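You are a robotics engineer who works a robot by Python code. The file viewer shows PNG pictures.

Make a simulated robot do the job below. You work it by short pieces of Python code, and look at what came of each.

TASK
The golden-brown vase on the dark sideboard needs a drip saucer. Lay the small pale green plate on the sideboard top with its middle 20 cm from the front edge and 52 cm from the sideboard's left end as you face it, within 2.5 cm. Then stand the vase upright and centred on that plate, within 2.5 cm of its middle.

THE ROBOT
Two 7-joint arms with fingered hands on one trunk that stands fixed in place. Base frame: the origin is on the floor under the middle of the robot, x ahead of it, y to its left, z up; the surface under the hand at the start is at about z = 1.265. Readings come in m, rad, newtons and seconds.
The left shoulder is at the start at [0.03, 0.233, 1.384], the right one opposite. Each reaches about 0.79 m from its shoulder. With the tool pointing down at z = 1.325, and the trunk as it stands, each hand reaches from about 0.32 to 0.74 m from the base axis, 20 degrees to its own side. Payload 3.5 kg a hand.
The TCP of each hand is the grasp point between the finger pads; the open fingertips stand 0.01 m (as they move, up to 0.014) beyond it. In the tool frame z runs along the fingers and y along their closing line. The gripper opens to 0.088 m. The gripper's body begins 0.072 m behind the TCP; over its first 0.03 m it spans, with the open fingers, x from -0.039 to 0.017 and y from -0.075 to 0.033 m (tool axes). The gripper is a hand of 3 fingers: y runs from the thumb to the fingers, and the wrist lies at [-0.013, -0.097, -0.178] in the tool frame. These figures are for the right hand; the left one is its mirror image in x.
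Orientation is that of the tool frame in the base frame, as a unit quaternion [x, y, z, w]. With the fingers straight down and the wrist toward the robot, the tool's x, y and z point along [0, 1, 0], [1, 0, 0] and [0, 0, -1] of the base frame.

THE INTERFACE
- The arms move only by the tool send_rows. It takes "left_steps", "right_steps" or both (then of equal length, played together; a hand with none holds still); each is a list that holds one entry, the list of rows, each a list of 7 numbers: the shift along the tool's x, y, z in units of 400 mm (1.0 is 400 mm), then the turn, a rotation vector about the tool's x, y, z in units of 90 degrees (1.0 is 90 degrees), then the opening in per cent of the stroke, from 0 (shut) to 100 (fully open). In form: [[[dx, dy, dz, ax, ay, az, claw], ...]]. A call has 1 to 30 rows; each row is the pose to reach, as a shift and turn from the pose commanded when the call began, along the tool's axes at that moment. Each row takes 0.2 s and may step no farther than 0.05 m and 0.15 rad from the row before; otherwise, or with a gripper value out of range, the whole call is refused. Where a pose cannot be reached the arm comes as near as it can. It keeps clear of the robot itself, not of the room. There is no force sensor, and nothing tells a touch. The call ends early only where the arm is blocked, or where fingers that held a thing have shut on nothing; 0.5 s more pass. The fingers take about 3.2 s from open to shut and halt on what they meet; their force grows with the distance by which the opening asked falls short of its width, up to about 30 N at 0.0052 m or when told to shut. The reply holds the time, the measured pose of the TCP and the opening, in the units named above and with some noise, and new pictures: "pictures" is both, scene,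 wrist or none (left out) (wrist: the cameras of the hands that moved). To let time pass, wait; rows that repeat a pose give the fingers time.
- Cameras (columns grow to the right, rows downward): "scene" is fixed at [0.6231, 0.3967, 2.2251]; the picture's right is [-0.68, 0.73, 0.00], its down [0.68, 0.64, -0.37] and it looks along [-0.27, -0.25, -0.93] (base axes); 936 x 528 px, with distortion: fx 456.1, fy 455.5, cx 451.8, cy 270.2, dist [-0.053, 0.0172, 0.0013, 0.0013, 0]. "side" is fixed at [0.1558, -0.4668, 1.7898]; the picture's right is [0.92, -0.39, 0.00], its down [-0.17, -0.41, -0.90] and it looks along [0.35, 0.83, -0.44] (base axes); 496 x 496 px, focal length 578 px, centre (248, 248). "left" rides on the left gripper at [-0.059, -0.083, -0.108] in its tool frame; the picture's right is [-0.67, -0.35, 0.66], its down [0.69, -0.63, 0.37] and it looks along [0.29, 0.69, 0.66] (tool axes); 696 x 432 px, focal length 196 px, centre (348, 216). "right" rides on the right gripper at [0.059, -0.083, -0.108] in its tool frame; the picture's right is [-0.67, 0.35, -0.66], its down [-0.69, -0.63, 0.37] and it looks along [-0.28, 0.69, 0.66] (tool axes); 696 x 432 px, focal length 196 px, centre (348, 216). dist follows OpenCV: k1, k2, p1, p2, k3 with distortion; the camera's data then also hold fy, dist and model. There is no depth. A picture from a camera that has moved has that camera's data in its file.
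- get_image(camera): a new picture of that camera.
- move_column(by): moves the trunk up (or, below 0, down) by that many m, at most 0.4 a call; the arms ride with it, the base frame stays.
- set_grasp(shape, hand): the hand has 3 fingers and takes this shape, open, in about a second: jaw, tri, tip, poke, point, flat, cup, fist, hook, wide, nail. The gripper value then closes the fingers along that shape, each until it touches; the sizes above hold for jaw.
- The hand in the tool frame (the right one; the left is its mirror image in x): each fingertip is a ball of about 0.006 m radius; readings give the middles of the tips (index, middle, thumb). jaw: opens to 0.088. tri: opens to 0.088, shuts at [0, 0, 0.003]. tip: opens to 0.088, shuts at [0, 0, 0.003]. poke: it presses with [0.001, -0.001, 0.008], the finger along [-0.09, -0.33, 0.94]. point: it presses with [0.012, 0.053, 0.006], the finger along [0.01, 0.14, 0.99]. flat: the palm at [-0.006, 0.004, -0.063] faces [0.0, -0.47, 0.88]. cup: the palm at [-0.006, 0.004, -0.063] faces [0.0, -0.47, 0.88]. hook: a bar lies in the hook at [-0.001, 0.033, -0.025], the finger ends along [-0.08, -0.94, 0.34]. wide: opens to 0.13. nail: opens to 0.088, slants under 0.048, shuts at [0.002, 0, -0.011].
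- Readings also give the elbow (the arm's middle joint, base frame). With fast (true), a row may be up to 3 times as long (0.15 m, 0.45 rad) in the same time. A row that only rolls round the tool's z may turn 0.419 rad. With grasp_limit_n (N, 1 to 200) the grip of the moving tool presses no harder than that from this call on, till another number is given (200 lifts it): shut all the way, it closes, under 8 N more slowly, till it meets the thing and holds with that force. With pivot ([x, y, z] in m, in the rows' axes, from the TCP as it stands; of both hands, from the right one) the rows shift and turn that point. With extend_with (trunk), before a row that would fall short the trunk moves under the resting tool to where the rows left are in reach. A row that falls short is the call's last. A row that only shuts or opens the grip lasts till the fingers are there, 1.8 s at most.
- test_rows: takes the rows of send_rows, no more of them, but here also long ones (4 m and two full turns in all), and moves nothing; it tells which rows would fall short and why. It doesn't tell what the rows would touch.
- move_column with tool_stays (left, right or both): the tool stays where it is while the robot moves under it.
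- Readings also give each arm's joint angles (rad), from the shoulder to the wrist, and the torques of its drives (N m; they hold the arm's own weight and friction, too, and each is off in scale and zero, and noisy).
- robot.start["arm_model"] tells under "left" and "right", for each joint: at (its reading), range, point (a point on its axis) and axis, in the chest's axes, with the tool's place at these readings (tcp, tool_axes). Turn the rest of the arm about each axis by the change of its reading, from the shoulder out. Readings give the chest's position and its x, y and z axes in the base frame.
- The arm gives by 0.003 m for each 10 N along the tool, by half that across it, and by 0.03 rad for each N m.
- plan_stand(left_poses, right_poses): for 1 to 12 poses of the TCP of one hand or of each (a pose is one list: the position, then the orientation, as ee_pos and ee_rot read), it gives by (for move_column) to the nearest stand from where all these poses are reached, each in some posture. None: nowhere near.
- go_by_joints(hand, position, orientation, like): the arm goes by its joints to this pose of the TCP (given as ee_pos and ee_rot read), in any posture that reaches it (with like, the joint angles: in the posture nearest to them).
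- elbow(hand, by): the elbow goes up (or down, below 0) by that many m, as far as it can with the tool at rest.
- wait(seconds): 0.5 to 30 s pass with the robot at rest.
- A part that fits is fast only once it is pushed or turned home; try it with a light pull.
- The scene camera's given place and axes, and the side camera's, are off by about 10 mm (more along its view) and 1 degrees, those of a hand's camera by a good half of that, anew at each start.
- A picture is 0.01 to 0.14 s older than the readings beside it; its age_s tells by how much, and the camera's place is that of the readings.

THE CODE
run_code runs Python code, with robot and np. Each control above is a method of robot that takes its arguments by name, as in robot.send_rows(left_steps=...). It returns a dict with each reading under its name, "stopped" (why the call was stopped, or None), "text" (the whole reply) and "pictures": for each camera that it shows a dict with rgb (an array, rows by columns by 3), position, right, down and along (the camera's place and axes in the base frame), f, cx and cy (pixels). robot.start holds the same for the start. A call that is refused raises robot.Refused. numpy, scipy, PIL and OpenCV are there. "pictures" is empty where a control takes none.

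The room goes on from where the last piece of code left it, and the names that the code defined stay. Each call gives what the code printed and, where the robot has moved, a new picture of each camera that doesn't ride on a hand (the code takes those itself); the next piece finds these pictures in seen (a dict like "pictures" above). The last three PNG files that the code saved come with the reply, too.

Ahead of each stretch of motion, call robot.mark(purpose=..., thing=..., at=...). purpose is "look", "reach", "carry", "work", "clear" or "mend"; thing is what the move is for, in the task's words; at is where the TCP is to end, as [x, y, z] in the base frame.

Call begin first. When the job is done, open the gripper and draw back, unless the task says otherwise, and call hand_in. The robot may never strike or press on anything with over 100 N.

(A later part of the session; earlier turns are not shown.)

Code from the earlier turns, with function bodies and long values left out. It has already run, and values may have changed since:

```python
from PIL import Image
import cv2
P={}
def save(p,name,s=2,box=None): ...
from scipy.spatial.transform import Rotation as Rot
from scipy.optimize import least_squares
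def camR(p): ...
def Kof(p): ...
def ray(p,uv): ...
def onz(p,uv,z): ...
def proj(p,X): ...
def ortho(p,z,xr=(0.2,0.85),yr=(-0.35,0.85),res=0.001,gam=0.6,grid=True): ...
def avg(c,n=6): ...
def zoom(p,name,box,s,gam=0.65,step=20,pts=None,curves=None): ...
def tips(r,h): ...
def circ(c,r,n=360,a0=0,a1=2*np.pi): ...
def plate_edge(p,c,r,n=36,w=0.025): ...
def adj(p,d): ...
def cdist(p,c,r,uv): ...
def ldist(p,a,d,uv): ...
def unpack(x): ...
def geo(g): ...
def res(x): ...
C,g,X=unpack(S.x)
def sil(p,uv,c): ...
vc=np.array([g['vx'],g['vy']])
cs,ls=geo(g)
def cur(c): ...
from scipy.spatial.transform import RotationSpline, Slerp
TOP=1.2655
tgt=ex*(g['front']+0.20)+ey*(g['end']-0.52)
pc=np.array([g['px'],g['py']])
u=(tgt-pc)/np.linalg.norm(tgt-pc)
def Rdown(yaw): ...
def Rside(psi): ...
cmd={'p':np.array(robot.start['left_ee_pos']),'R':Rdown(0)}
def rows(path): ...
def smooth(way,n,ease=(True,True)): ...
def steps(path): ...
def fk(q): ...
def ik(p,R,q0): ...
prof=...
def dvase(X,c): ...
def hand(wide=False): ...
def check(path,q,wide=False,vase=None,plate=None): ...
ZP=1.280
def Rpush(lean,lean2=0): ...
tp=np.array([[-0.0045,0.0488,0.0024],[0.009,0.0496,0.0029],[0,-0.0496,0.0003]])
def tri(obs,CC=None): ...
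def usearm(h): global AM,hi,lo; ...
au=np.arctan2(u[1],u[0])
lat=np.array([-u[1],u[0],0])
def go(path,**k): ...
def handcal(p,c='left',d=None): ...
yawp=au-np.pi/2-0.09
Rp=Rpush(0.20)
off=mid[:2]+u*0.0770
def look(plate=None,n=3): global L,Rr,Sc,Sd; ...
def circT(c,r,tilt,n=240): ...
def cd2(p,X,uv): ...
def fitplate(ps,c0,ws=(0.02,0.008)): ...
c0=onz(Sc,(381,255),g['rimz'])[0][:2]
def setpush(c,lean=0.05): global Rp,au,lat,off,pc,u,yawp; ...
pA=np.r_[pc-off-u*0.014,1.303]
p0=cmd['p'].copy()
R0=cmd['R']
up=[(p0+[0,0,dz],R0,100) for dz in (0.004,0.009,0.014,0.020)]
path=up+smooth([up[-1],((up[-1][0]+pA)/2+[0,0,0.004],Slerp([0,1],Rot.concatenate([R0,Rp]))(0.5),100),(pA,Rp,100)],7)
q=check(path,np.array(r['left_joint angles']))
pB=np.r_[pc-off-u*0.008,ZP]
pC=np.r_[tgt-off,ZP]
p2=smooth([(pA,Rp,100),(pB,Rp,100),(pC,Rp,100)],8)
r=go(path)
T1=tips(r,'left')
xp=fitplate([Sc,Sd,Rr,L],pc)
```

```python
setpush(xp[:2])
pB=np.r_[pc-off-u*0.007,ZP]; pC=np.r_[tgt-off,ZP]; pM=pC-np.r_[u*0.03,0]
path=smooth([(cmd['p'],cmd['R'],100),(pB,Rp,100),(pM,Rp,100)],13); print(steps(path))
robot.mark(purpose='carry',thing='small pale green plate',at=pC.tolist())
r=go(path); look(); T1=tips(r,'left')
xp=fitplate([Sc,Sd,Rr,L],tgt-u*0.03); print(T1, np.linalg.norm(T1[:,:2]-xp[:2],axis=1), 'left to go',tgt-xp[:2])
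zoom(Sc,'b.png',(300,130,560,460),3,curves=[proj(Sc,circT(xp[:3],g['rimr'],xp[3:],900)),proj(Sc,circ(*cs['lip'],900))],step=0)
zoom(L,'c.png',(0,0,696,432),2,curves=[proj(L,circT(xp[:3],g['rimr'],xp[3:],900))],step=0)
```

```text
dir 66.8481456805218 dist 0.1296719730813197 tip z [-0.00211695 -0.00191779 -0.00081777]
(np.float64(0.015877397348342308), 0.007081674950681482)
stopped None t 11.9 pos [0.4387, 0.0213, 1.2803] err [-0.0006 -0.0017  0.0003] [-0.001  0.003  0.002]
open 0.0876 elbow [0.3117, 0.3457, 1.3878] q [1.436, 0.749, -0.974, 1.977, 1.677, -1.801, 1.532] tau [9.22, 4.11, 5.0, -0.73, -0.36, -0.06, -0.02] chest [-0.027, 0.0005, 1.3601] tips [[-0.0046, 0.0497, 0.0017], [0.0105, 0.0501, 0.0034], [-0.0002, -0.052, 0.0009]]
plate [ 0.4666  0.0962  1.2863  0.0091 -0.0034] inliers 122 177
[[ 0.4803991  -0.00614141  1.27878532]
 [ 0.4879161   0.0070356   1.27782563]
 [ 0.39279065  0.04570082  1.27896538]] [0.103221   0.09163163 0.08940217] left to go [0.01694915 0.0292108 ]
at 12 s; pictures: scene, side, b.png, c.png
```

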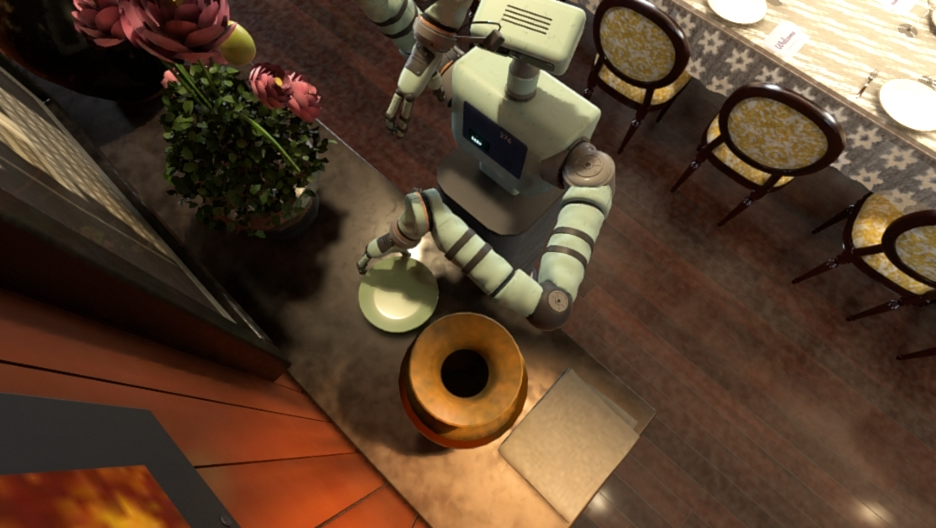

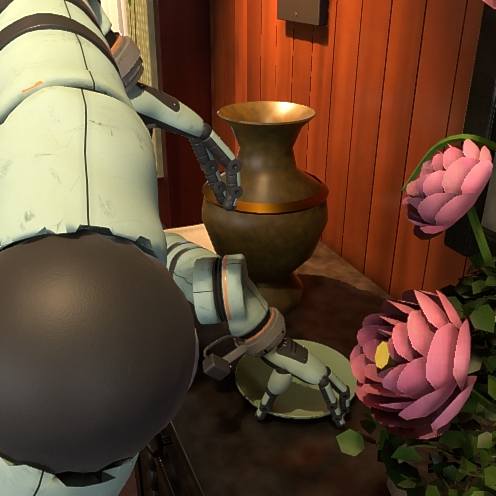

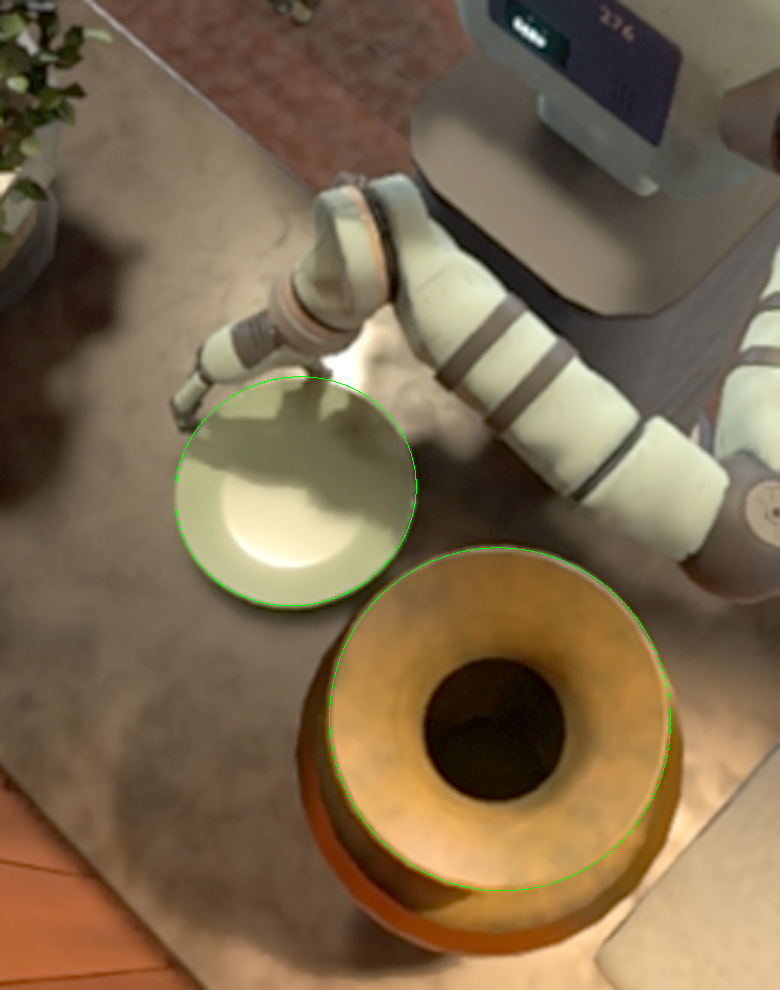

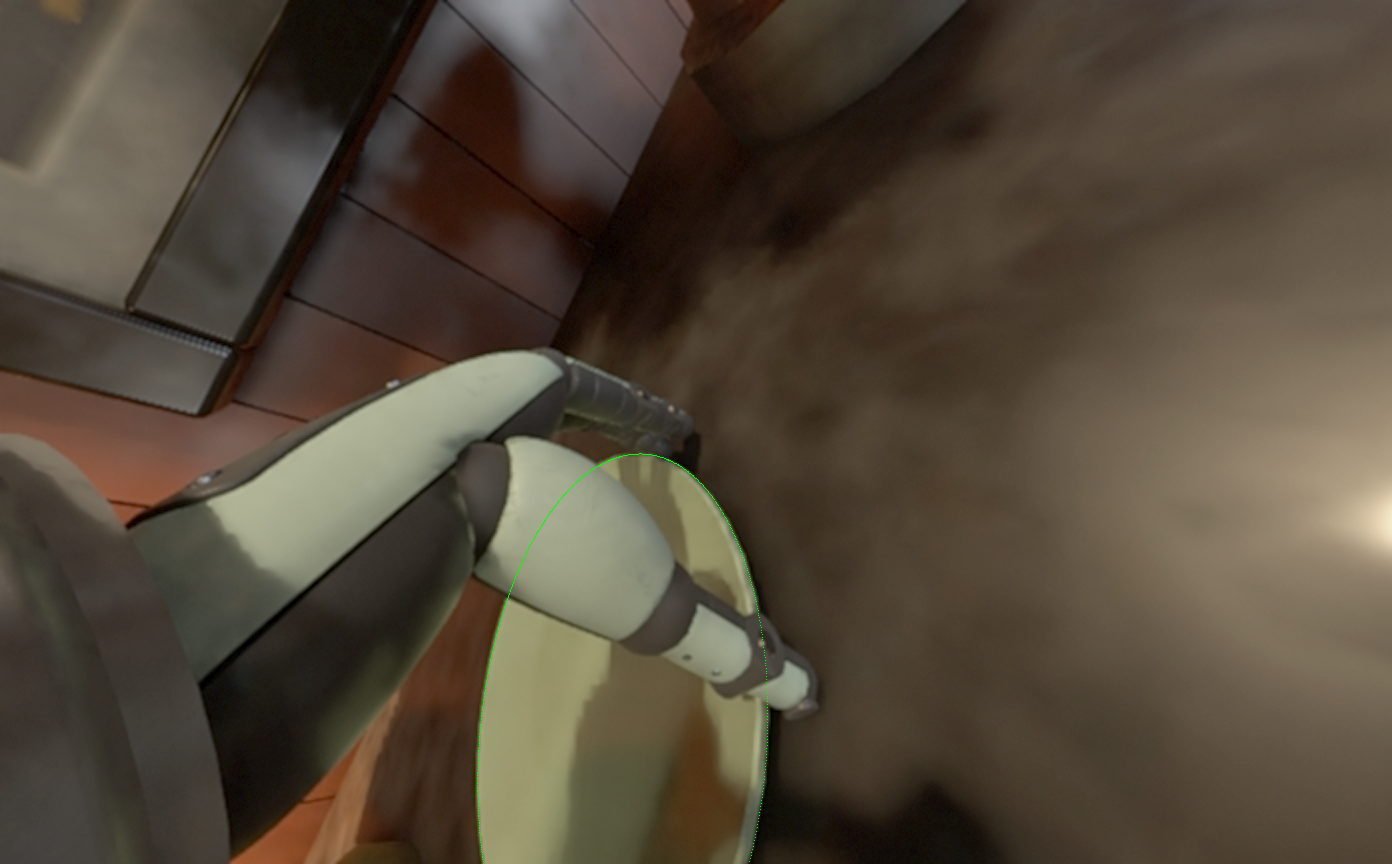

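```python
d=tgt-xp[:2]; pC=cmd['p']+np.r_[d,0]
pushEnd=smooth([(cmd['p'],Rp,100),(pC,Rp,100)],5)
def Rgr(psi,pitch): return Rot.from_euler('z',np.radians(psi))*Rot.from_euler('y',np.radians(pitch))*Rside(0)
def sim(path,q,wide=False,vase=None):
    H=hand(wide); mv=mt=9; me=0; Q=[]
    for p,R,o in path:
        q,e=ik(p,R,q); pts=fk(q)[2]; X=np.r_[p+R.apply(H[:,:3]),np.linspace(pts[3],pts[5],6)]; rr=np.r_[H[:,3],[.055]*6]
        dt=(np.hypot(np.maximum(0.28-X[:,0],0),np.maximum(X[:,2]-TOP,0))-rr)[-8:]
        mv=min(mv,(dvase(X,vc)-rr).min()); mt=min(mt,dt.min()); me=max(me,e); Q.append(q)
    Q=np.array(Q)
    return q,'vase %.3f top %.3f e %.2f q4max %.2f q7max %.2f el %s'%(mv,mt,me,Q[:,3].max(),Q[:,6].max(),pts[3].round(2))
qn=sim(pushEnd,np.array(r['left_joint angles']))[0]
def tovase(Rg,pG):
    zg=Rg.apply([0,0,1]); sl=Slerp([0,1],Rot.concatenate([Rp,Rg]))
    b=[(pC+np.r_[-u*0.006,0.001],Rp,100),(pC+np.r_[-u*0.014,0.012],Rp,100)]
    pre=pG-0.10*zg
    return b+smooth([b[-1],(pC+np.r_[-u*0.018,0.045]+[-0.01,0,0],sl(0.06),100),(np.array([0.385,0.17,1.46]),sl(0.5),100),(np.array([0.39,0.31,1.535]),sl(0.88),100),(pre,Rg,100)],17,(False,True))
for psi,psf,pit in [(-15,-35,0),(-25,-25,0),(-25,-45,0),(-25,-45,7),(-35,-35,7),(-35,-55,7),(-15,-15,7),(-25,-25,7)]:
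    Rg=Rgr(psi,pit); pG=np.r_[vc,1.543]; p3=tovase(Rg,pG)
    q,s1=sim(p3,qn); p4=smooth([p3[-1],(pG+Rg.apply([0,0,.006]),Rg,100)],5); q,s2=sim(p4,q,True)
    Rf=Rgr(psf,pit); pF=np.r_[tgt,1.556]+Rf.apply([0,0,.006])
    p5=smooth([p4[-1],(p4[-1][0]+[0,0,.045],Rg,100),(pF+[0,0,.03],Rf,100),(pF,Rf,100)],8); q,s3=sim(p5,q)
    p6=smooth([p5[-1],(pF-Rf.apply([0,0,.12]),Rf,100)],5); q,s4=sim(p6,q)
    print(psi,psf,pit,'\n ',s1,'\n ',s2,'\n ',s3[11:],'\n ',s4[11:])
```

```text
-15 -35 0 
  vase 0.033 top 0.027 e 0.17 q4max 2.51 q7max 3.00 el [0.2  0.47 1.29] 
  vase 0.003 top 0.004 e 0.00 q4max 2.33 q7max 2.98 el [0.24 0.44 1.31] 
   top -0.009 e 0.00 q4max 2.18 q7max 3.00 el [0.31 0.31 1.31] 
  top -0.042 e 0.22 q4max 2.51 q7max 3.00 el [0.3  0.14 1.29]
-25 -25 0 
  vase 0.030 top 0.059 e 0.00 q4max 2.47 q7max 2.88 el [0.1  0.53 1.34] 
  vase 0.003 top 0.058 e 0.00 q4max 2.25 q7max 2.91 el [0.2  0.49 1.34] 
   top -0.020 e 0.00 q4max 2.13 q7max 3.00 el [0.32 0.26 1.3 ] 
  top -0.041 e 0.00 q4max 2.51 q7max 2.99 el [0.3  0.14 1.28]
-25 -45 0 
  vase 0.030 top 0.059 e 0.00 q4max 2.47 q7max 2.88 el [0.1  0.53 1.34] 
  vase 0.003 top 0.058 e 0.00 q4max 2.25 q7max 2.91 el [0.2  0.49 1.34] 
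   top 0.021 e 0.00 q4max 2.19 q7max 3.00 el [0.29 0.38 1.34] 
  top -0.007 e 0.00 q4max 2.45 q7max 3.00 el [0.26 0.42 1.31]
-25 -45 7 
  vase 0.026 top 0.059 e 0.01 q4max 2.45 q7max 3.00 el [0.01 0.52 1.48] 
  vase -0.001 top 0.128 e 0.21 q4max 2.22 q7max 3.00 el [0.16 0.5  1.41] 
   top 0.048 e 0.00 q4max 2.15 q7max 3.00 el [0.29 0.39 1.37] 
  top 0.009 e 0.53 q4max 2.35 q7max 3.00 el [0.24 0.46 1.36]
-35 -35 7 
  vase 0.025 top 0.059 e 0.00 q4max 2.38 q7max 2.53 el [0.1  0.53 1.34] 
  vase -0.001 top 0.072 e 0.00 q4max 2.07 q7max 2.59 el [0.18 0.49 1.35] 
   top 0.003 e 0.00 q4max 2.13 q7max 3.00 el [0.32 0.3  1.32] 
  top -0.019 e 0.00 q4max 2.44 q7max 3.00 el [0.29 0.08 1.34]
-35 -55 7 
  vase 0.025 top 0.059 e 0.00 q4max 2.38 q7max 2.53 el [0.1  0.53 1.34] 
  vase -0.001 top 0.072 e 0.00 q4max 2.07 q7max 2.59 el [0.18 0.49 1.35] 
   top 0.053 e 0.00 q4max 2.12 q7max 2.81 el [0.27 0.42 1.37] 
  top 0.056 e 0.00 q4max 2.25 q7max 2.80 el [0.18 0.5  1.37]
-15 -15 7 
  vase 0.028 top 0.059 e 3.72 q4max 2.51 q7max 3.00 el [0.03 0.52 1.46] 
  vase -0.001 top 0.022 e 4.31 q4max 2.23 q7max 3.00 el [0.24 0.45 1.33] 
   top -0.012 e 0.00 q4max 2.02 q7max 3.00 el [0.32 0.2  1.31] 
  top -0.020 e 0.00 q4max 2.34 q7max 2.97 el [0.29 0.09 1.31]
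-25 -25 7 
  vase 0.026 top 0.059 e 0.01 q4max 2.45 q7max 3.00 el [0.01 0.52 1.48] 
  vase -0.001 top 0.128 e 0.21 q4max 2.22 q7max 3.00 el [0.16 0.5  1.41] 
   top -0.010 e 0.00 q4max 2.09 q7max 3.00 el [0.32 0.24 1.31] 
  top -0.021 e 0.00 q4max 2.42 q7max 2.98 el [0.29 0.09 1.32]
at 12 s; pictures: none, as the robot has not moved
```

```python
Rg=Rgr(-35,3); pG=np.r_[vc,1.544]; p3=tovase(Rg,pG)
robot.mark(purpose='carry',thing='small pale green plate',at=pC.tolist())
r=go(pushEnd)
robot.mark(purpose='clear',thing='small pale green plate',at=p3[1][0].tolist())
r=go(p3[:2]); look()
xp=fitplate([Sc,Sd,Rr,L],tgt); print('off target',xp[:2]-tgt)
print(steps(p3[2:])); check(p3[2:],np.array(r['left_joint angles']),plate=xp[:2])
print(robot.test_rows(left_steps=rows(p3[2:]))['text'])
im=ortho(Sc,TOP); Image.fromarray(im).save('a.png')
```

```text
stopped None t 13.4 pos [0.4554, 0.0518, 1.2797] err [-0.0008 -0.0004 -0.0003] [0.001 0.004 0.005]
open 0.0798 elbow [0.3006, 0.3681, 1.3814] q [1.386, 0.819, -0.934, 1.965, 1.677, -1.763, 1.422] tau [9.18, 4.28, 5.12, -0.46, -0.28, -0.08, 0.0] chest [-0.027, 0.0007, 1.3602] tips [[-0.0046, 0.0497, 0.0017], [0.0085, 0.0495, 0.0029], [0.0001, -0.0496, 0.0]]
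stopped None t 14.6 pos [0.4498, 0.0381, 1.2924] err [-0.0009 -0.0012  0.0004] [-0.001  0.003  0.002]
open 0.0856 elbow [0.3082, 0.3569, 1.3937] q [1.436, 0.794, -0.948, 1.953, 1.709, -1.785, 1.463] tau [8.68, 5.01, 5.39, -0.14, -0.25, 0.05, -0.03] chest [-0.027, 0.0007, 1.3601] tips [[-0.0046, 0.0497, 0.0017], [0.0101, 0.0501, 0.0038], [0.0001, -0.0497, 0.0014]]
plate [ 0.4834  0.1266  1.2863  0.01   -0.0181] inliers 91 177
off target [-0.00017167  0.00119306]
(np.float64(0.03849409682262358), 0.14059371411076893)
[0.438 0.036 1.328] vase 0.053 top 0.051 plate 0.040 rh 0.074 e 0.00 el [0.3  0.37 1.41] [ 1.5  0.8 -0.9  2.   1.7 -1.8  1.6]
[0.427 0.042 1.355] vase 0.065 top 0.074 plate 0.065 rh 0.075 e 0.00 el [0.29 0.38 1.42] [ 1.5  0.9 -0.9  2.1  1.7 -1.8  1.7]
[0.415 0.058 1.378] vase 0.080 top 0.095 plate 0.085 rh 0.092 e 0.00 el [0.27 0.41 1.42] [ 1.5  1.  -0.8  2.2  1.7 -1.7  1.8]
[0.405 0.081 1.4  ] vase 0.100 top 0.105 plate 0.104 rh 0.102 e 0.00 el [0.25 0.43 1.43] [ 1.4  1.1 -0.7  2.3  1.7 -1.7  1.9]
[0.396 0.107 1.419] vase 0.107 top 0.114 plate 0.122 rh 0.112 e 0.00 el [0.22 0.46 1.43] [ 1.4  1.2 -0.6  2.3  1.7 -1.6  2. ]
[0.389 0.134 1.437] vase 0.081 top 0.128 plate 0.139 rh 0.130 e 0.00 el [0.19 0.49 1.43] [ 1.3  1.4 -0.5  2.4  1.7 -1.5  2. ]
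[0.385 0.16  1.453] vase 0.058 top 0.148 plate 0.156 rh 0.148 e 0.00 el [0.15 0.51 1.43] [ 1.2  1.5 -0.4  2.4  1.7 -1.4  2.1]
[0.385 0.183 1.469] vase 0.044 top 0.173 plate 0.172 rh 0.166 e 0.00 el [0.12 0.52 1.43] [ 1.   1.6 -0.2  2.4  1.7 -1.3  2.1]
[0.385 0.206 1.485] vase 0.035 top 0.190 plate 0.189 rh 0.172 e 0.00 el [0.09 0.53 1.43] [ 0.8  1.7 -0.   2.4  1.6 -1.2  2.2]
[0.386 0.229 1.5  ] vase 0.029 top 0.178 plate 0.206 rh 0.182 e 0.00 el [0.09 0.53 1.41] [ 0.6  1.6  0.2  2.4  1.6 -1.3  2.3]
[0.387 0.253 1.513] vase 0.027 top 0.166 plate 0.223 rh 0.195 e 0.00 el [0.09 0.53 1.39] [ 0.5  1.5  0.3  2.4  1.6 -1.4  2.4]
[0.388 0.28  1.525] vase 0.031 top 0.157 plate 0.240 rh 0.212 e 0.00 el [0.09 0.53 1.37] [ 0.5  1.5  0.5  2.4  1.5 -1.4  2.5]
[0.39  0.308 1.534] vase 0.037 top 0.150 plate 0.258 rh 0.233 e 0.00 el [0.09 0.53 1.35] [ 0.4  1.4  0.5  2.3  1.5 -1.5  2.5]
[0.402 0.338 1.541] vase 0.040 top 0.141 plate 0.272 rh 0.259 e 0.00 el [0.09 0.53 1.33] [ 0.4  1.4  0.6  2.3  1.5 -1.5  2.5]
[0.423 0.364 1.546] vase 0.041 top 0.129 plate 0.283 rh 0.286 e 0.00 el [0.1  0.53 1.33] [ 0.4  1.3  0.5  2.2  1.4 -1.4  2.5]
[0.438 0.382 1.548] vase 0.045 top 0.121 plate 0.291 rh 0.306 e 0.00 el [0.1  0.53 1.32] [ 0.4  1.3  0.5  2.1  1.4 -1.4  2.5]
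[0.443 0.389 1.549] vase 0.047 top 0.118 plate 0.294 rh 0.311 e 0.00 el [0.11 0.53 1.32] [ 0.4  1.3  0.5  2.1  1.3 -1.4  2.5]
every row is in reach
left fingertips at the last pose, as now bent (base frame): [[0.473, 0.427, 1.555], [0.474, 0.426, 1.54], [0.415, 0.345, 1.55]]
at 15 s; pictures: scene, side, a.png
```

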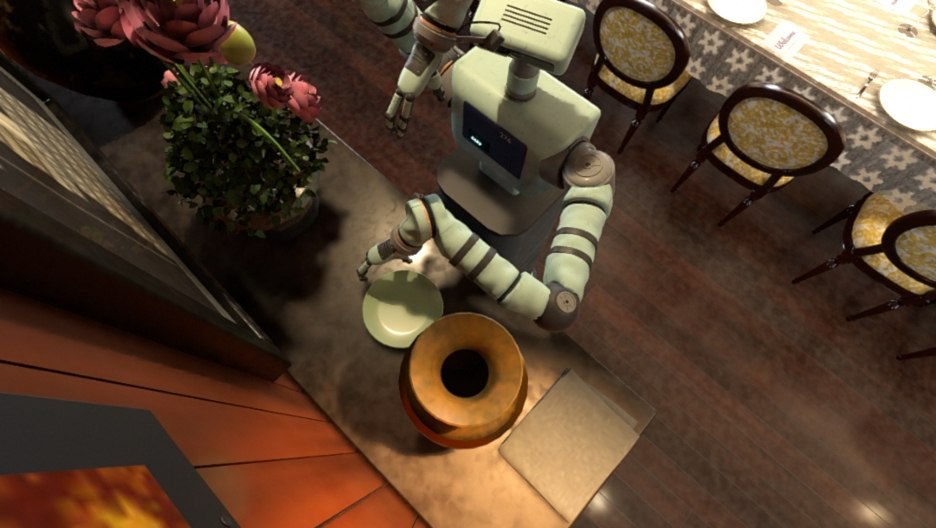

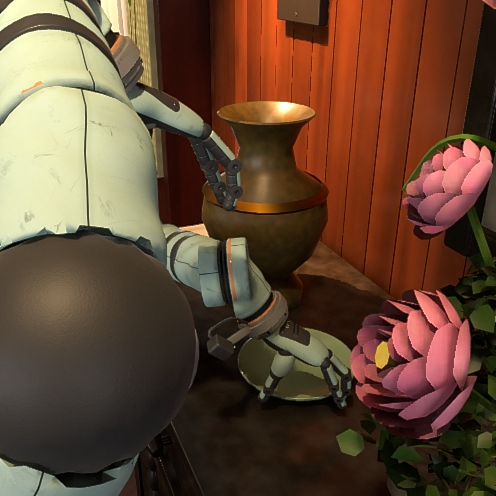

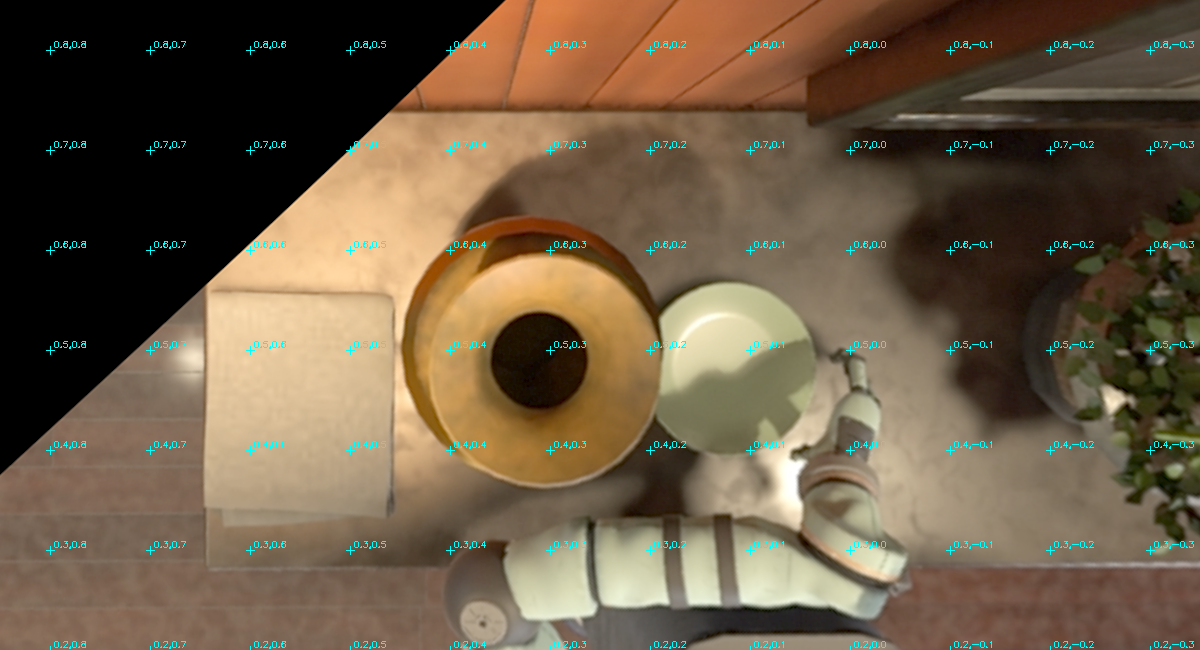

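```python
plate=xp[:2].copy()
sl=Slerp([0,1],Rot.concatenate([Rp,Rg])); zg=Rg.apply([0,0,1]); pre=pG-0.105*zg
path=smooth([(cmd['p'],Rp,100),(cmd['p']+[-0.012,-0.002,0.033],sl(0.06),100),(np.array([0.38,0.17,1.465]),sl(0.5),100),(np.array([0.383,0.31,1.538]),sl(0.88),100),(pre,Rg,100)],18,(False,True))
print(steps(path),sim(path,np.array(r['left_joint angles']))[1],robot.test_rows(left_steps=rows(path))['text'])
def vase_shift():
    im=robot.get_image(camera='scene')['pictures']['scene']['rgb']
    m=cv2.matchTemplate(im,P['scene']['rgb'][335:410,428:503],cv2.TM_CCOEFF_NORMED); _,s,_,loc=cv2.minMaxLoc(m)
    return np.array(loc)-[428,335],s
robot.mark(purpose='reach',thing='golden-brown vase',at=pG.tolist())
r=go(path[:8]); sh=vase_shift(); print(sh)
if abs(sh[0]).max()<=1 and not r['stopped']:
    r=go(path[8:]); print(vase_shift())
look()
zoom(L,'c.png',(0,0,696,432),2,curves=[proj(L,circ((*vc,z),rr,900)) for rr,z in prof[[0,6,9,12]]],step=0)
```

```text
(np.float64(0.03703457902386396), 0.1342939312780298) vase 0.034 top 0.087 e 0.00 q4max 2.40 q7max 2.55 el [0.11 0.53 1.32] every row is in reach
left fingertips at the last pose, as now bent (base frame): [[0.469, 0.43, 1.556], [0.469, 0.429, 1.54], [0.411, 0.348, 1.551]]
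stopped None t 16.8 pos [0.3794, 0.1734, 1.4671] err [-0.0006 -0.0007 -0.0008] [-0.002 -0.002 -0.004]
open 0.0856 elbow [0.1299, 0.5138, 1.4364] q [1.124, 1.564, -0.3, 2.407, 1.709, -1.365, 2.129] tau [4.52, 4.96, 3.22, -2.74, -0.33, 0.05, 0.01] chest [-0.0288, 0.0012, 1.3586] tips [[-0.0046, 0.0497, 0.0017], [0.0101, 0.0501, 0.0038], [0.0001, -0.0497, 0.0014]]
(array([0, 0]), 0.9997400045394897)
stopped None t 19.3 pos [0.4373, 0.3919, 1.5494] err [-0.0018  0.0005 -0.0001] [-0.003  0.002 -0.003]
open 0.0856 elbow [0.0879, 0.5319, 1.331] q [0.372, 1.361, 0.52, 2.131, 1.356, -1.358, 2.522] tau [4.15, 12.44, 3.01, -0.61, -0.29, 0.2, -0.03] chest [-0.0297, 0.001, 1.3597] tips [[-0.0046, 0.0497, 0.0017], [0.0101, 0.0501, 0.0038], [0.0001, -0.0497, 0.0014]]
(array([0, 0]), 0.9997382760047913)
at 19 s; pictures: scene, side, c.png
```

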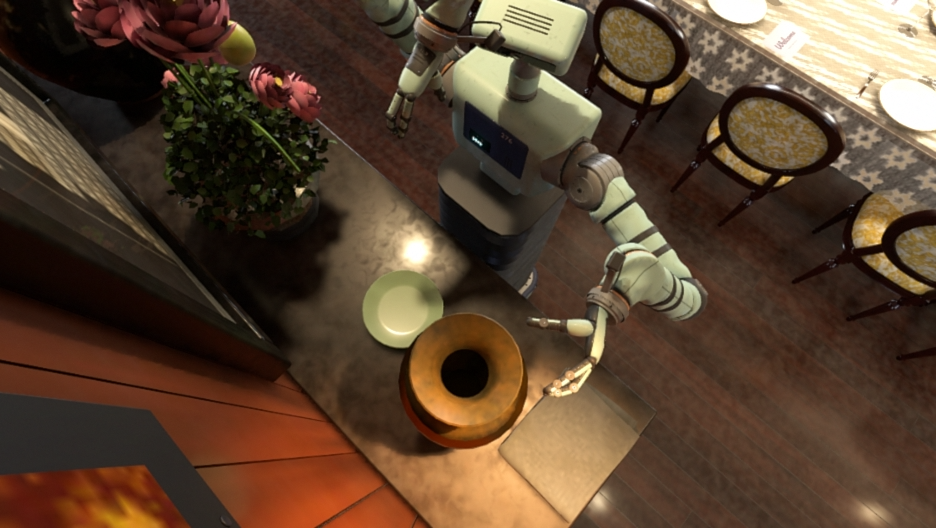

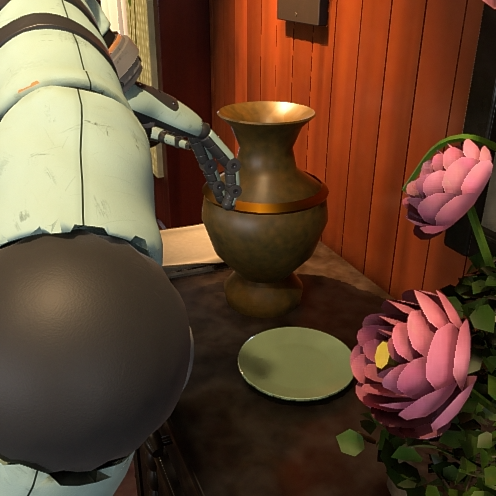

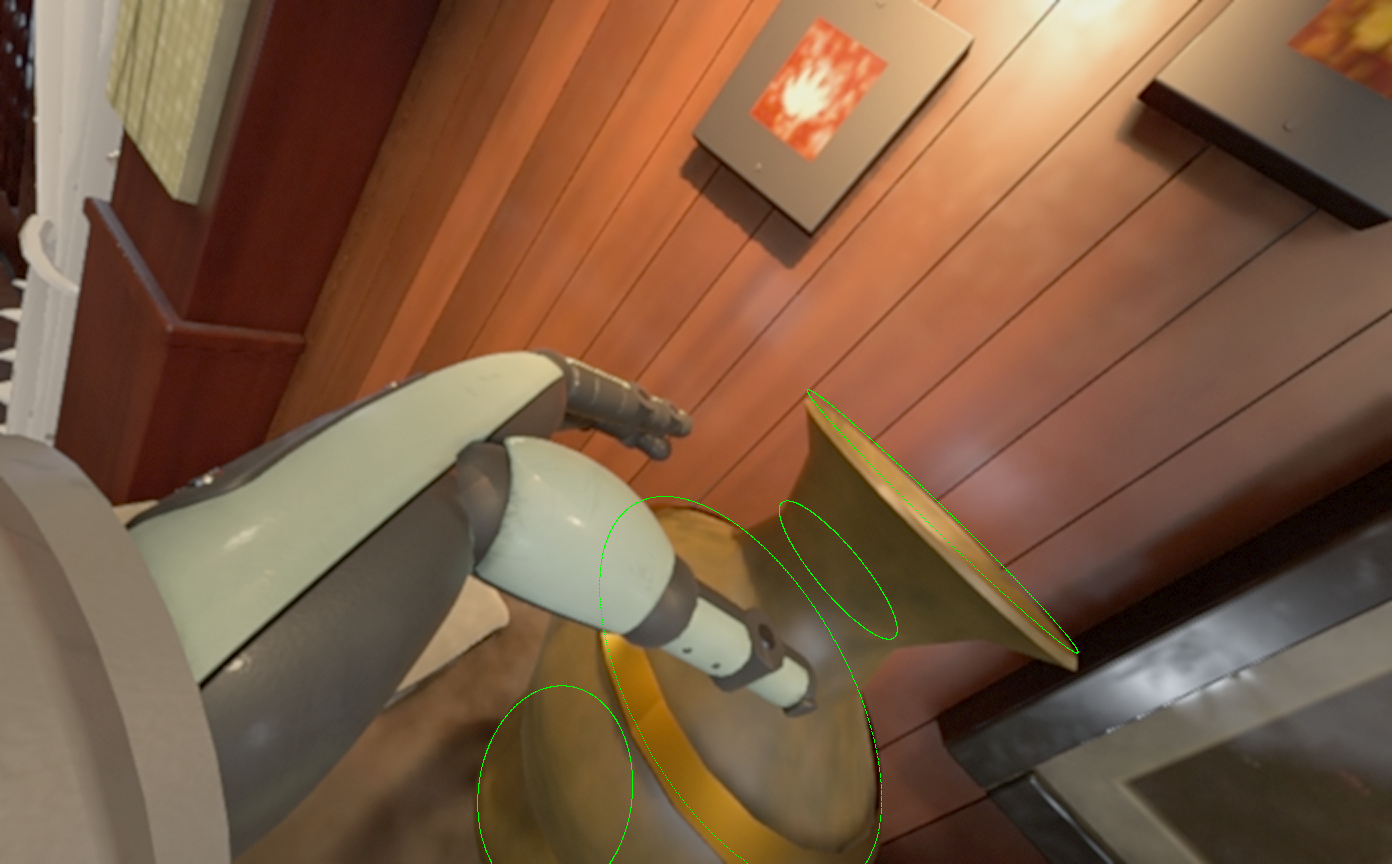

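```python
r=robot.set_grasp(shape='wide',hand='left'); print(r['left_fingertips'],r['left_opening'],r['left_ee_pos'],r['left_ee_rot'],cmd['p'])
look(); T1=tips(r,'left'); xp=fitplate([Sc,Sd,Rr],tgt); print(vase_shift())
print(sil(L,np.array([(806,440),(800,475),(779,513),(765,522),(1076,668),(975,640),(935,643),(893,648),(880,675)])/2-.25,vc).round(4))
zoom(Sc,'a.png',(390,250,660,460),5,pts=proj(Sc,T1),curves=[proj(Sc,circ((*vc,1.541),.0415,900))],step=0)
zoom(L,'c.png',(150,100,600,432),3,pts=proj(L,T1),curves=[proj(L,circ((*vc,z),rr,900)) for rr,z in prof[[0,6,9,12]]],step=0)
```

```text
[[-0.0045, 0.0702, -0.0115], [0.01, 0.0695, -0.0099], [0.0003, -0.0702, -0.0125]] 0.1272 [0.437, 0.3922, 1.5496] [0.216, 0.692, -0.207, 0.657] [0.43912464 0.39140784 1.54949528]
plate [ 0.4829  0.1265  1.2845  0.0031 -0.0046] inliers 127 144
(array([0, 0]), 0.9997418522834778)
[[0.0573 1.5762]
 [0.0459 1.5598]
 [0.0383 1.5355]
 [0.0397 1.5255]
 [0.0788 1.5922]
 [0.0576 1.5702]
 [0.0514 1.5556]
 [0.0447 1.538 ]
 [0.0506 1.5254]]
at 20 s; pictures: scene, side, a.png, c.png
```

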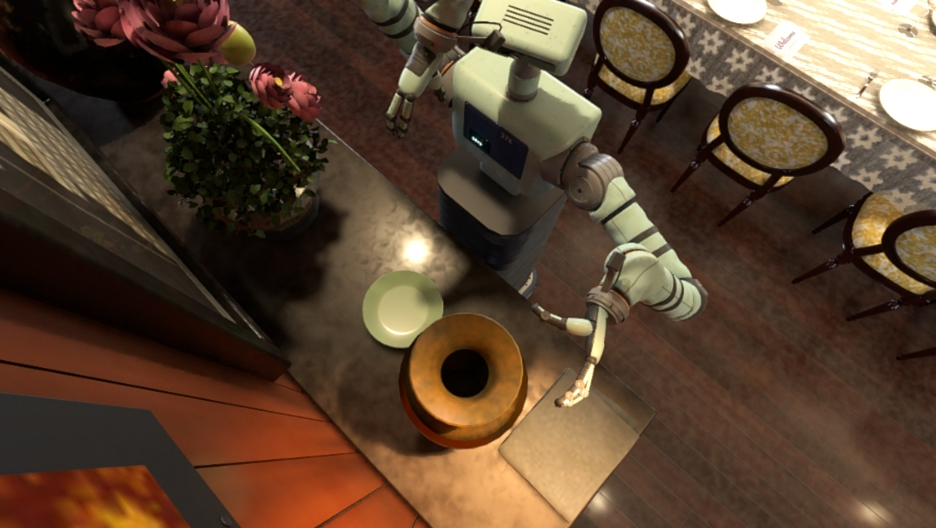

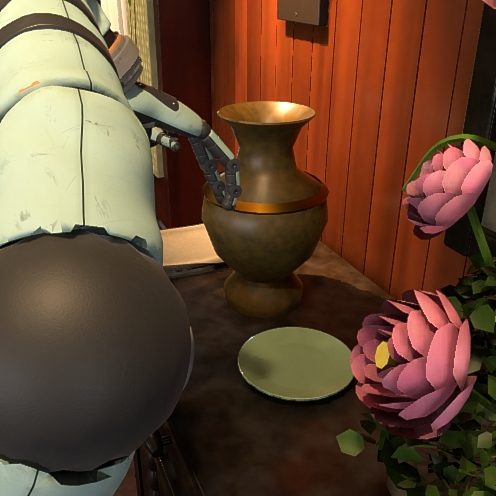

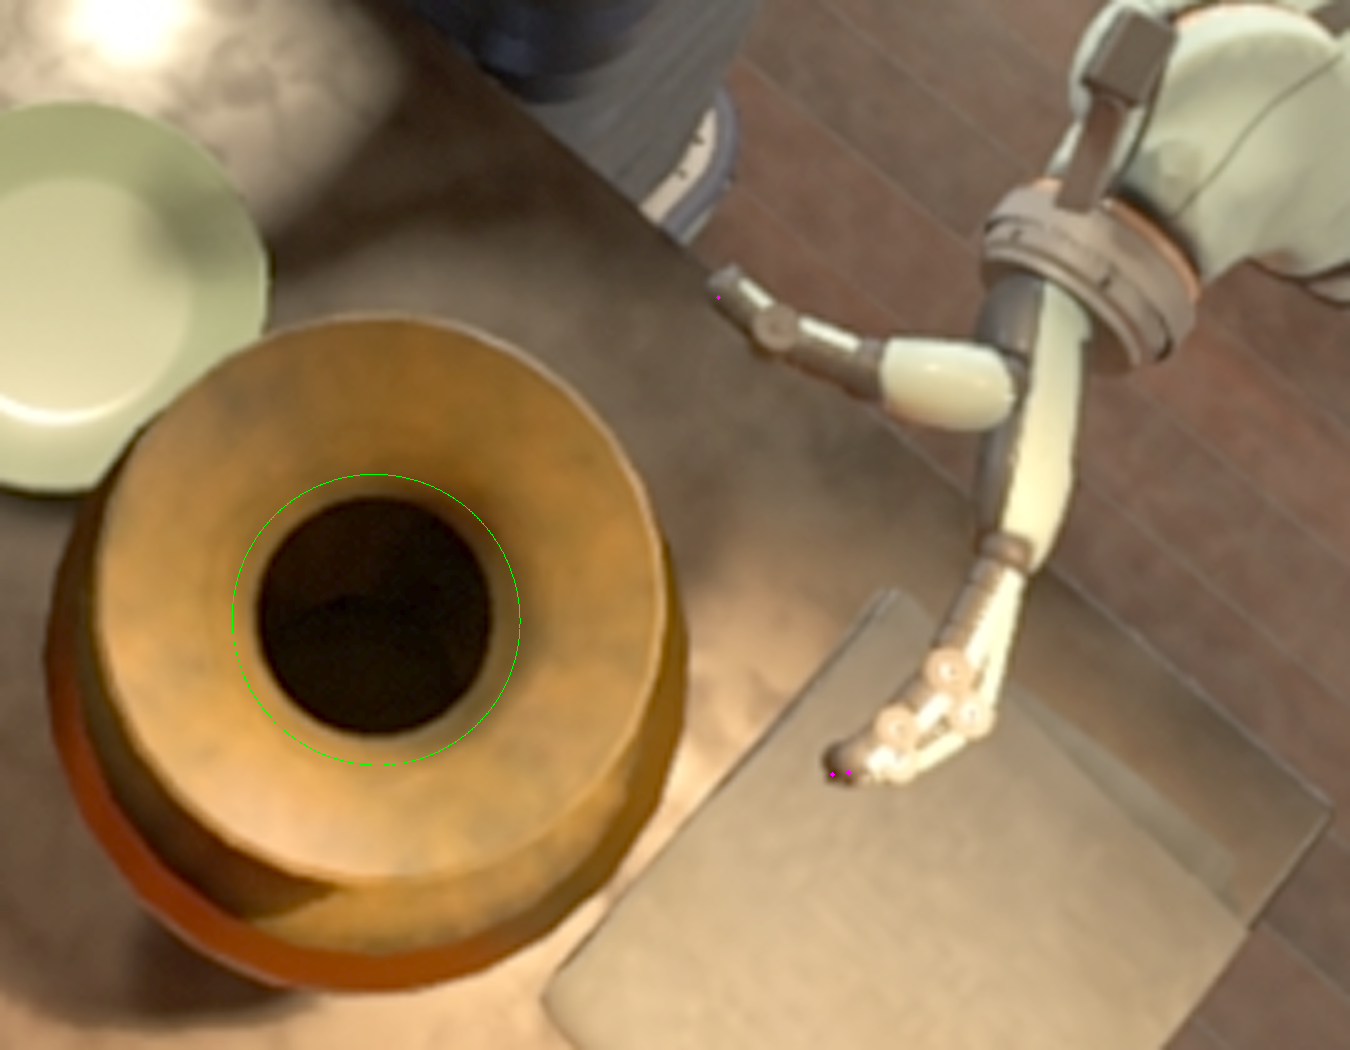

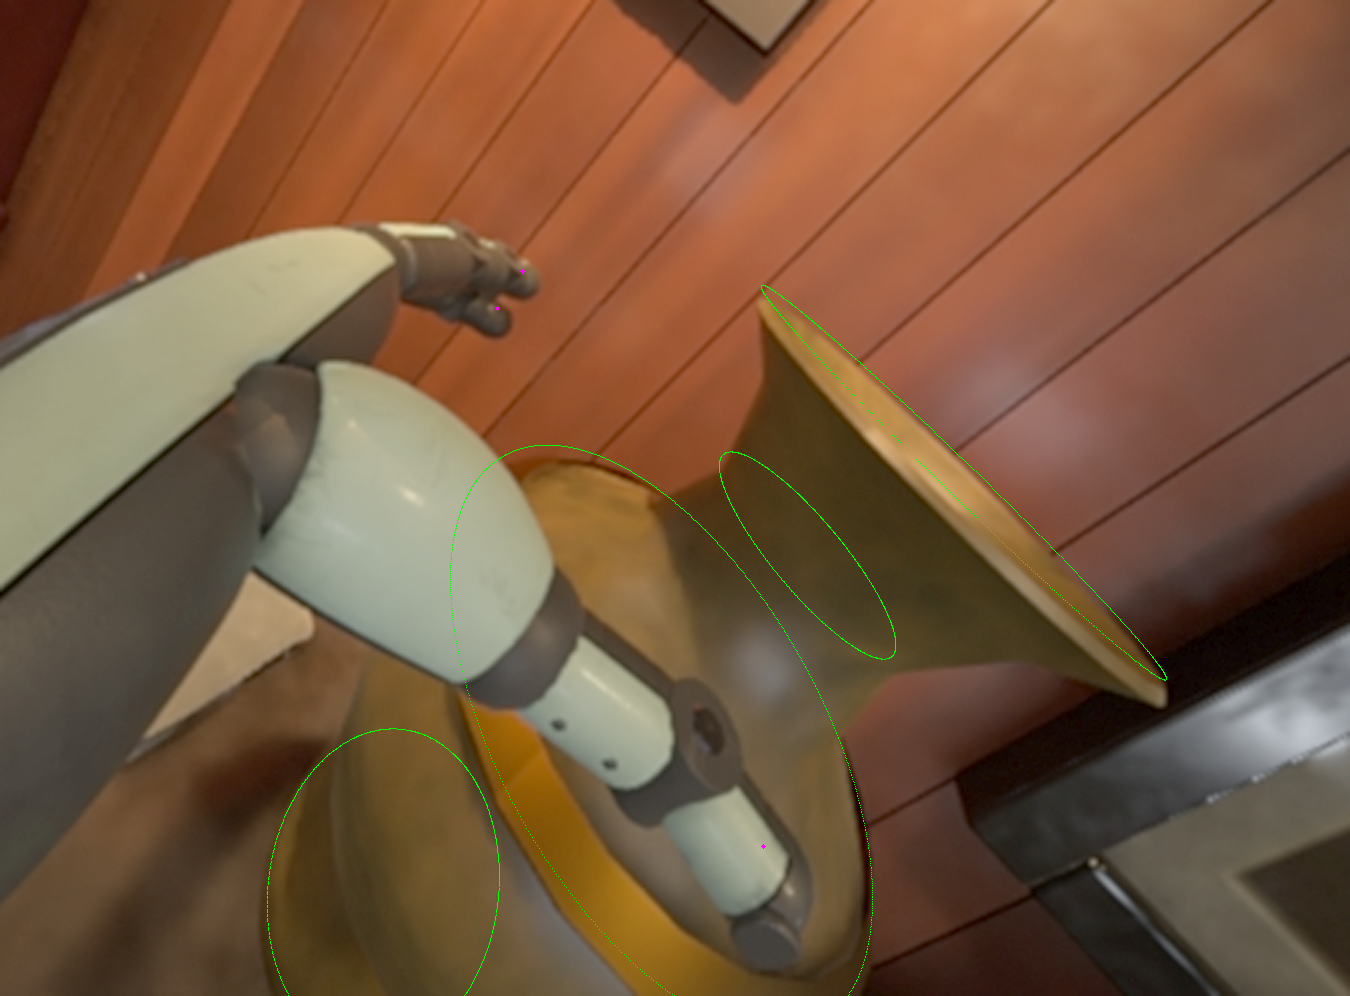

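```python
pm=np.array(r['left_ee_pos']); Rm=Rot.from_quat(r['left_ee_rot'])
def toolview(p,pm,Rm,name,circles=()):
    res=0.00025; ys=np.arange(0.12,-0.12,-res); zs=np.arange(0.10,-0.14,-res); Y,Z=np.meshgrid(ys,zs)
    uv=proj(p,pm+Rm.apply(np.c_[np.zeros(Y.size),Y.ravel(),Z.ravel()])).astype(np.float32)
    im=cv2.remap(p['rgb'],uv[:,0].reshape(Y.shape),uv[:,1].reshape(Y.shape),cv2.INTER_CUBIC); im=(255*(im/255.)**.7).astype(np.uint8)
    f=lambda y,z:(int((0.12-y)/res),int((0.10-z)/res))
    for y in np.arange(-.1,.11,.02):
        for z in np.arange(-.12,.1,.02): cv2.drawMarker(im,f(y,z),(0,255,255),0,6 if abs(y)+abs(z)>1e-6 else 20,1)
    for y,z,rr in circles: cv2.circle(im,f(y,z),int(rr/res),(0,255,0),1)
    Image.fromarray(im).save(name)
J=Rm.inv().apply(onz(Sc,[(529,321),(544,323),(565,325),(592,328),(546,391),(558,386),(571,377),(577,388),(591,360)],1.552)-pm); print(J.round(3))
toolview(Sc,pm,Rm,'a.png',[(0,-0.005,.0415)]+[(j[1],j[2],.007) for j in J])
```

```text
[[-0.002 -0.053 -0.001]
 [-0.001 -0.046 -0.022]
 [ 0.    -0.037 -0.052]
 [ 0.002 -0.024 -0.09 ]
 [-0.003  0.049  0.001]
 [-0.002  0.046 -0.017]
 [-0.001  0.038 -0.039]
 [-0.     0.054 -0.043]
 [ 0.001  0.021 -0.074]]
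at 20 s; pictures: a.png
```

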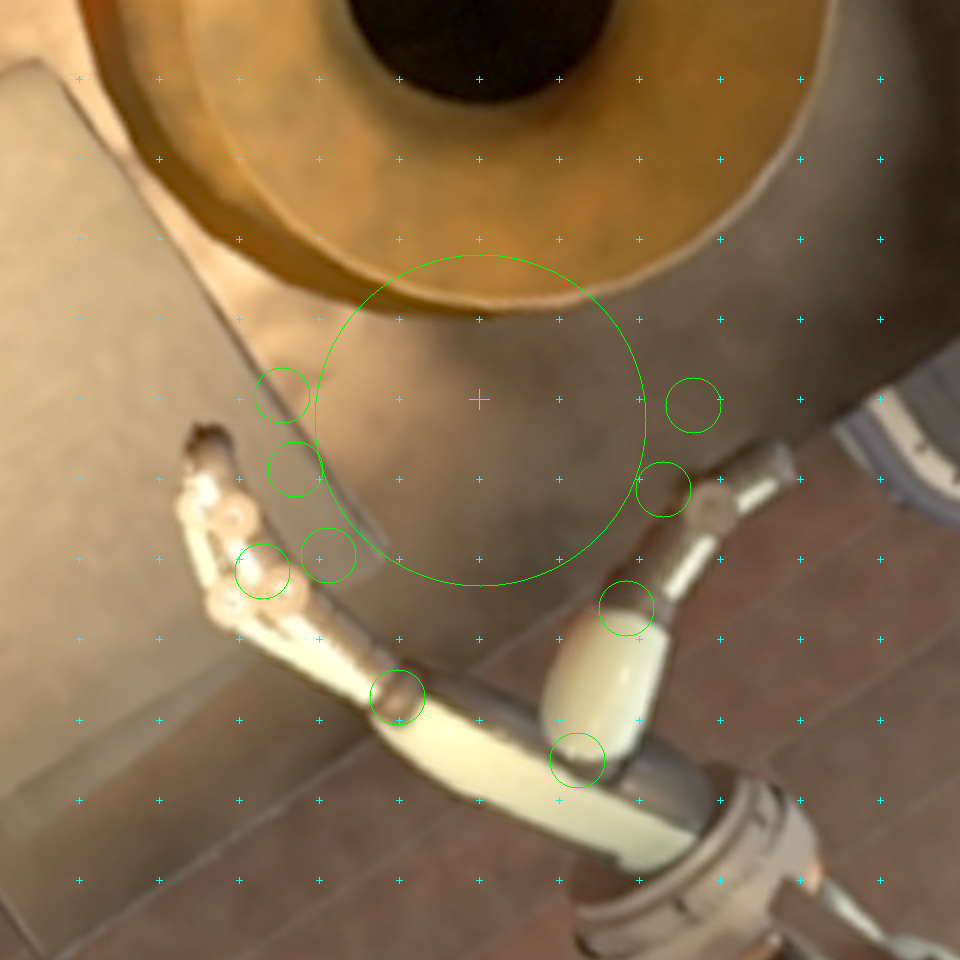

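```python
plate=xp[:2].copy()
pG=np.r_[vc,1.543]+Rg.apply([0,-0.001,0.008])
path=smooth([(cmd['p'],Rg,100),(pG,Rg,88)],9); print(steps(path))
robot.mark(purpose='reach',thing='golden-brown vase',at=pG.tolist())
r=go(path); print(vase_shift()); look(); T1=tips(r,'left')
zoom(Sd,'a.png',(150,80,370,330),4,pts=proj(Sd,T1),step=0)
zoom(L,'c.png',(0,0,696,432),2,pts=proj(L,T1),curves=[proj(L,circ((*vc,z),rr,900)) for rr,z in prof[[0,6,9,12]]],step=0)
```

```text
(np.float64(0.015207369715585936), 2.5438405243138006e-16)
stopped None t 23.1 pos [0.5298, 0.3238, 1.5447] err [-0.0012 -0.0021  0.0021] [-0.003  0.     0.003]
open 0.1149 elbow [0.1743, 0.5025, 1.3549] q [0.867, 1.272, -0.098, 2.004, 1.075, -1.356, 2.686] tau [6.32, 8.46, 4.22, -0.13, -0.26, 0.12, -0.05] chest [-0.0274, 0.0006, 1.3598] tips [[-0.0046, 0.0642, -0.0056], [0.0091, 0.0629, -0.0057], [-0.0003, -0.0635, -0.006]]
(array([0, 0]), 0.9997352957725525)
at 23 s; pictures: scene, side, a.png, c.png
```

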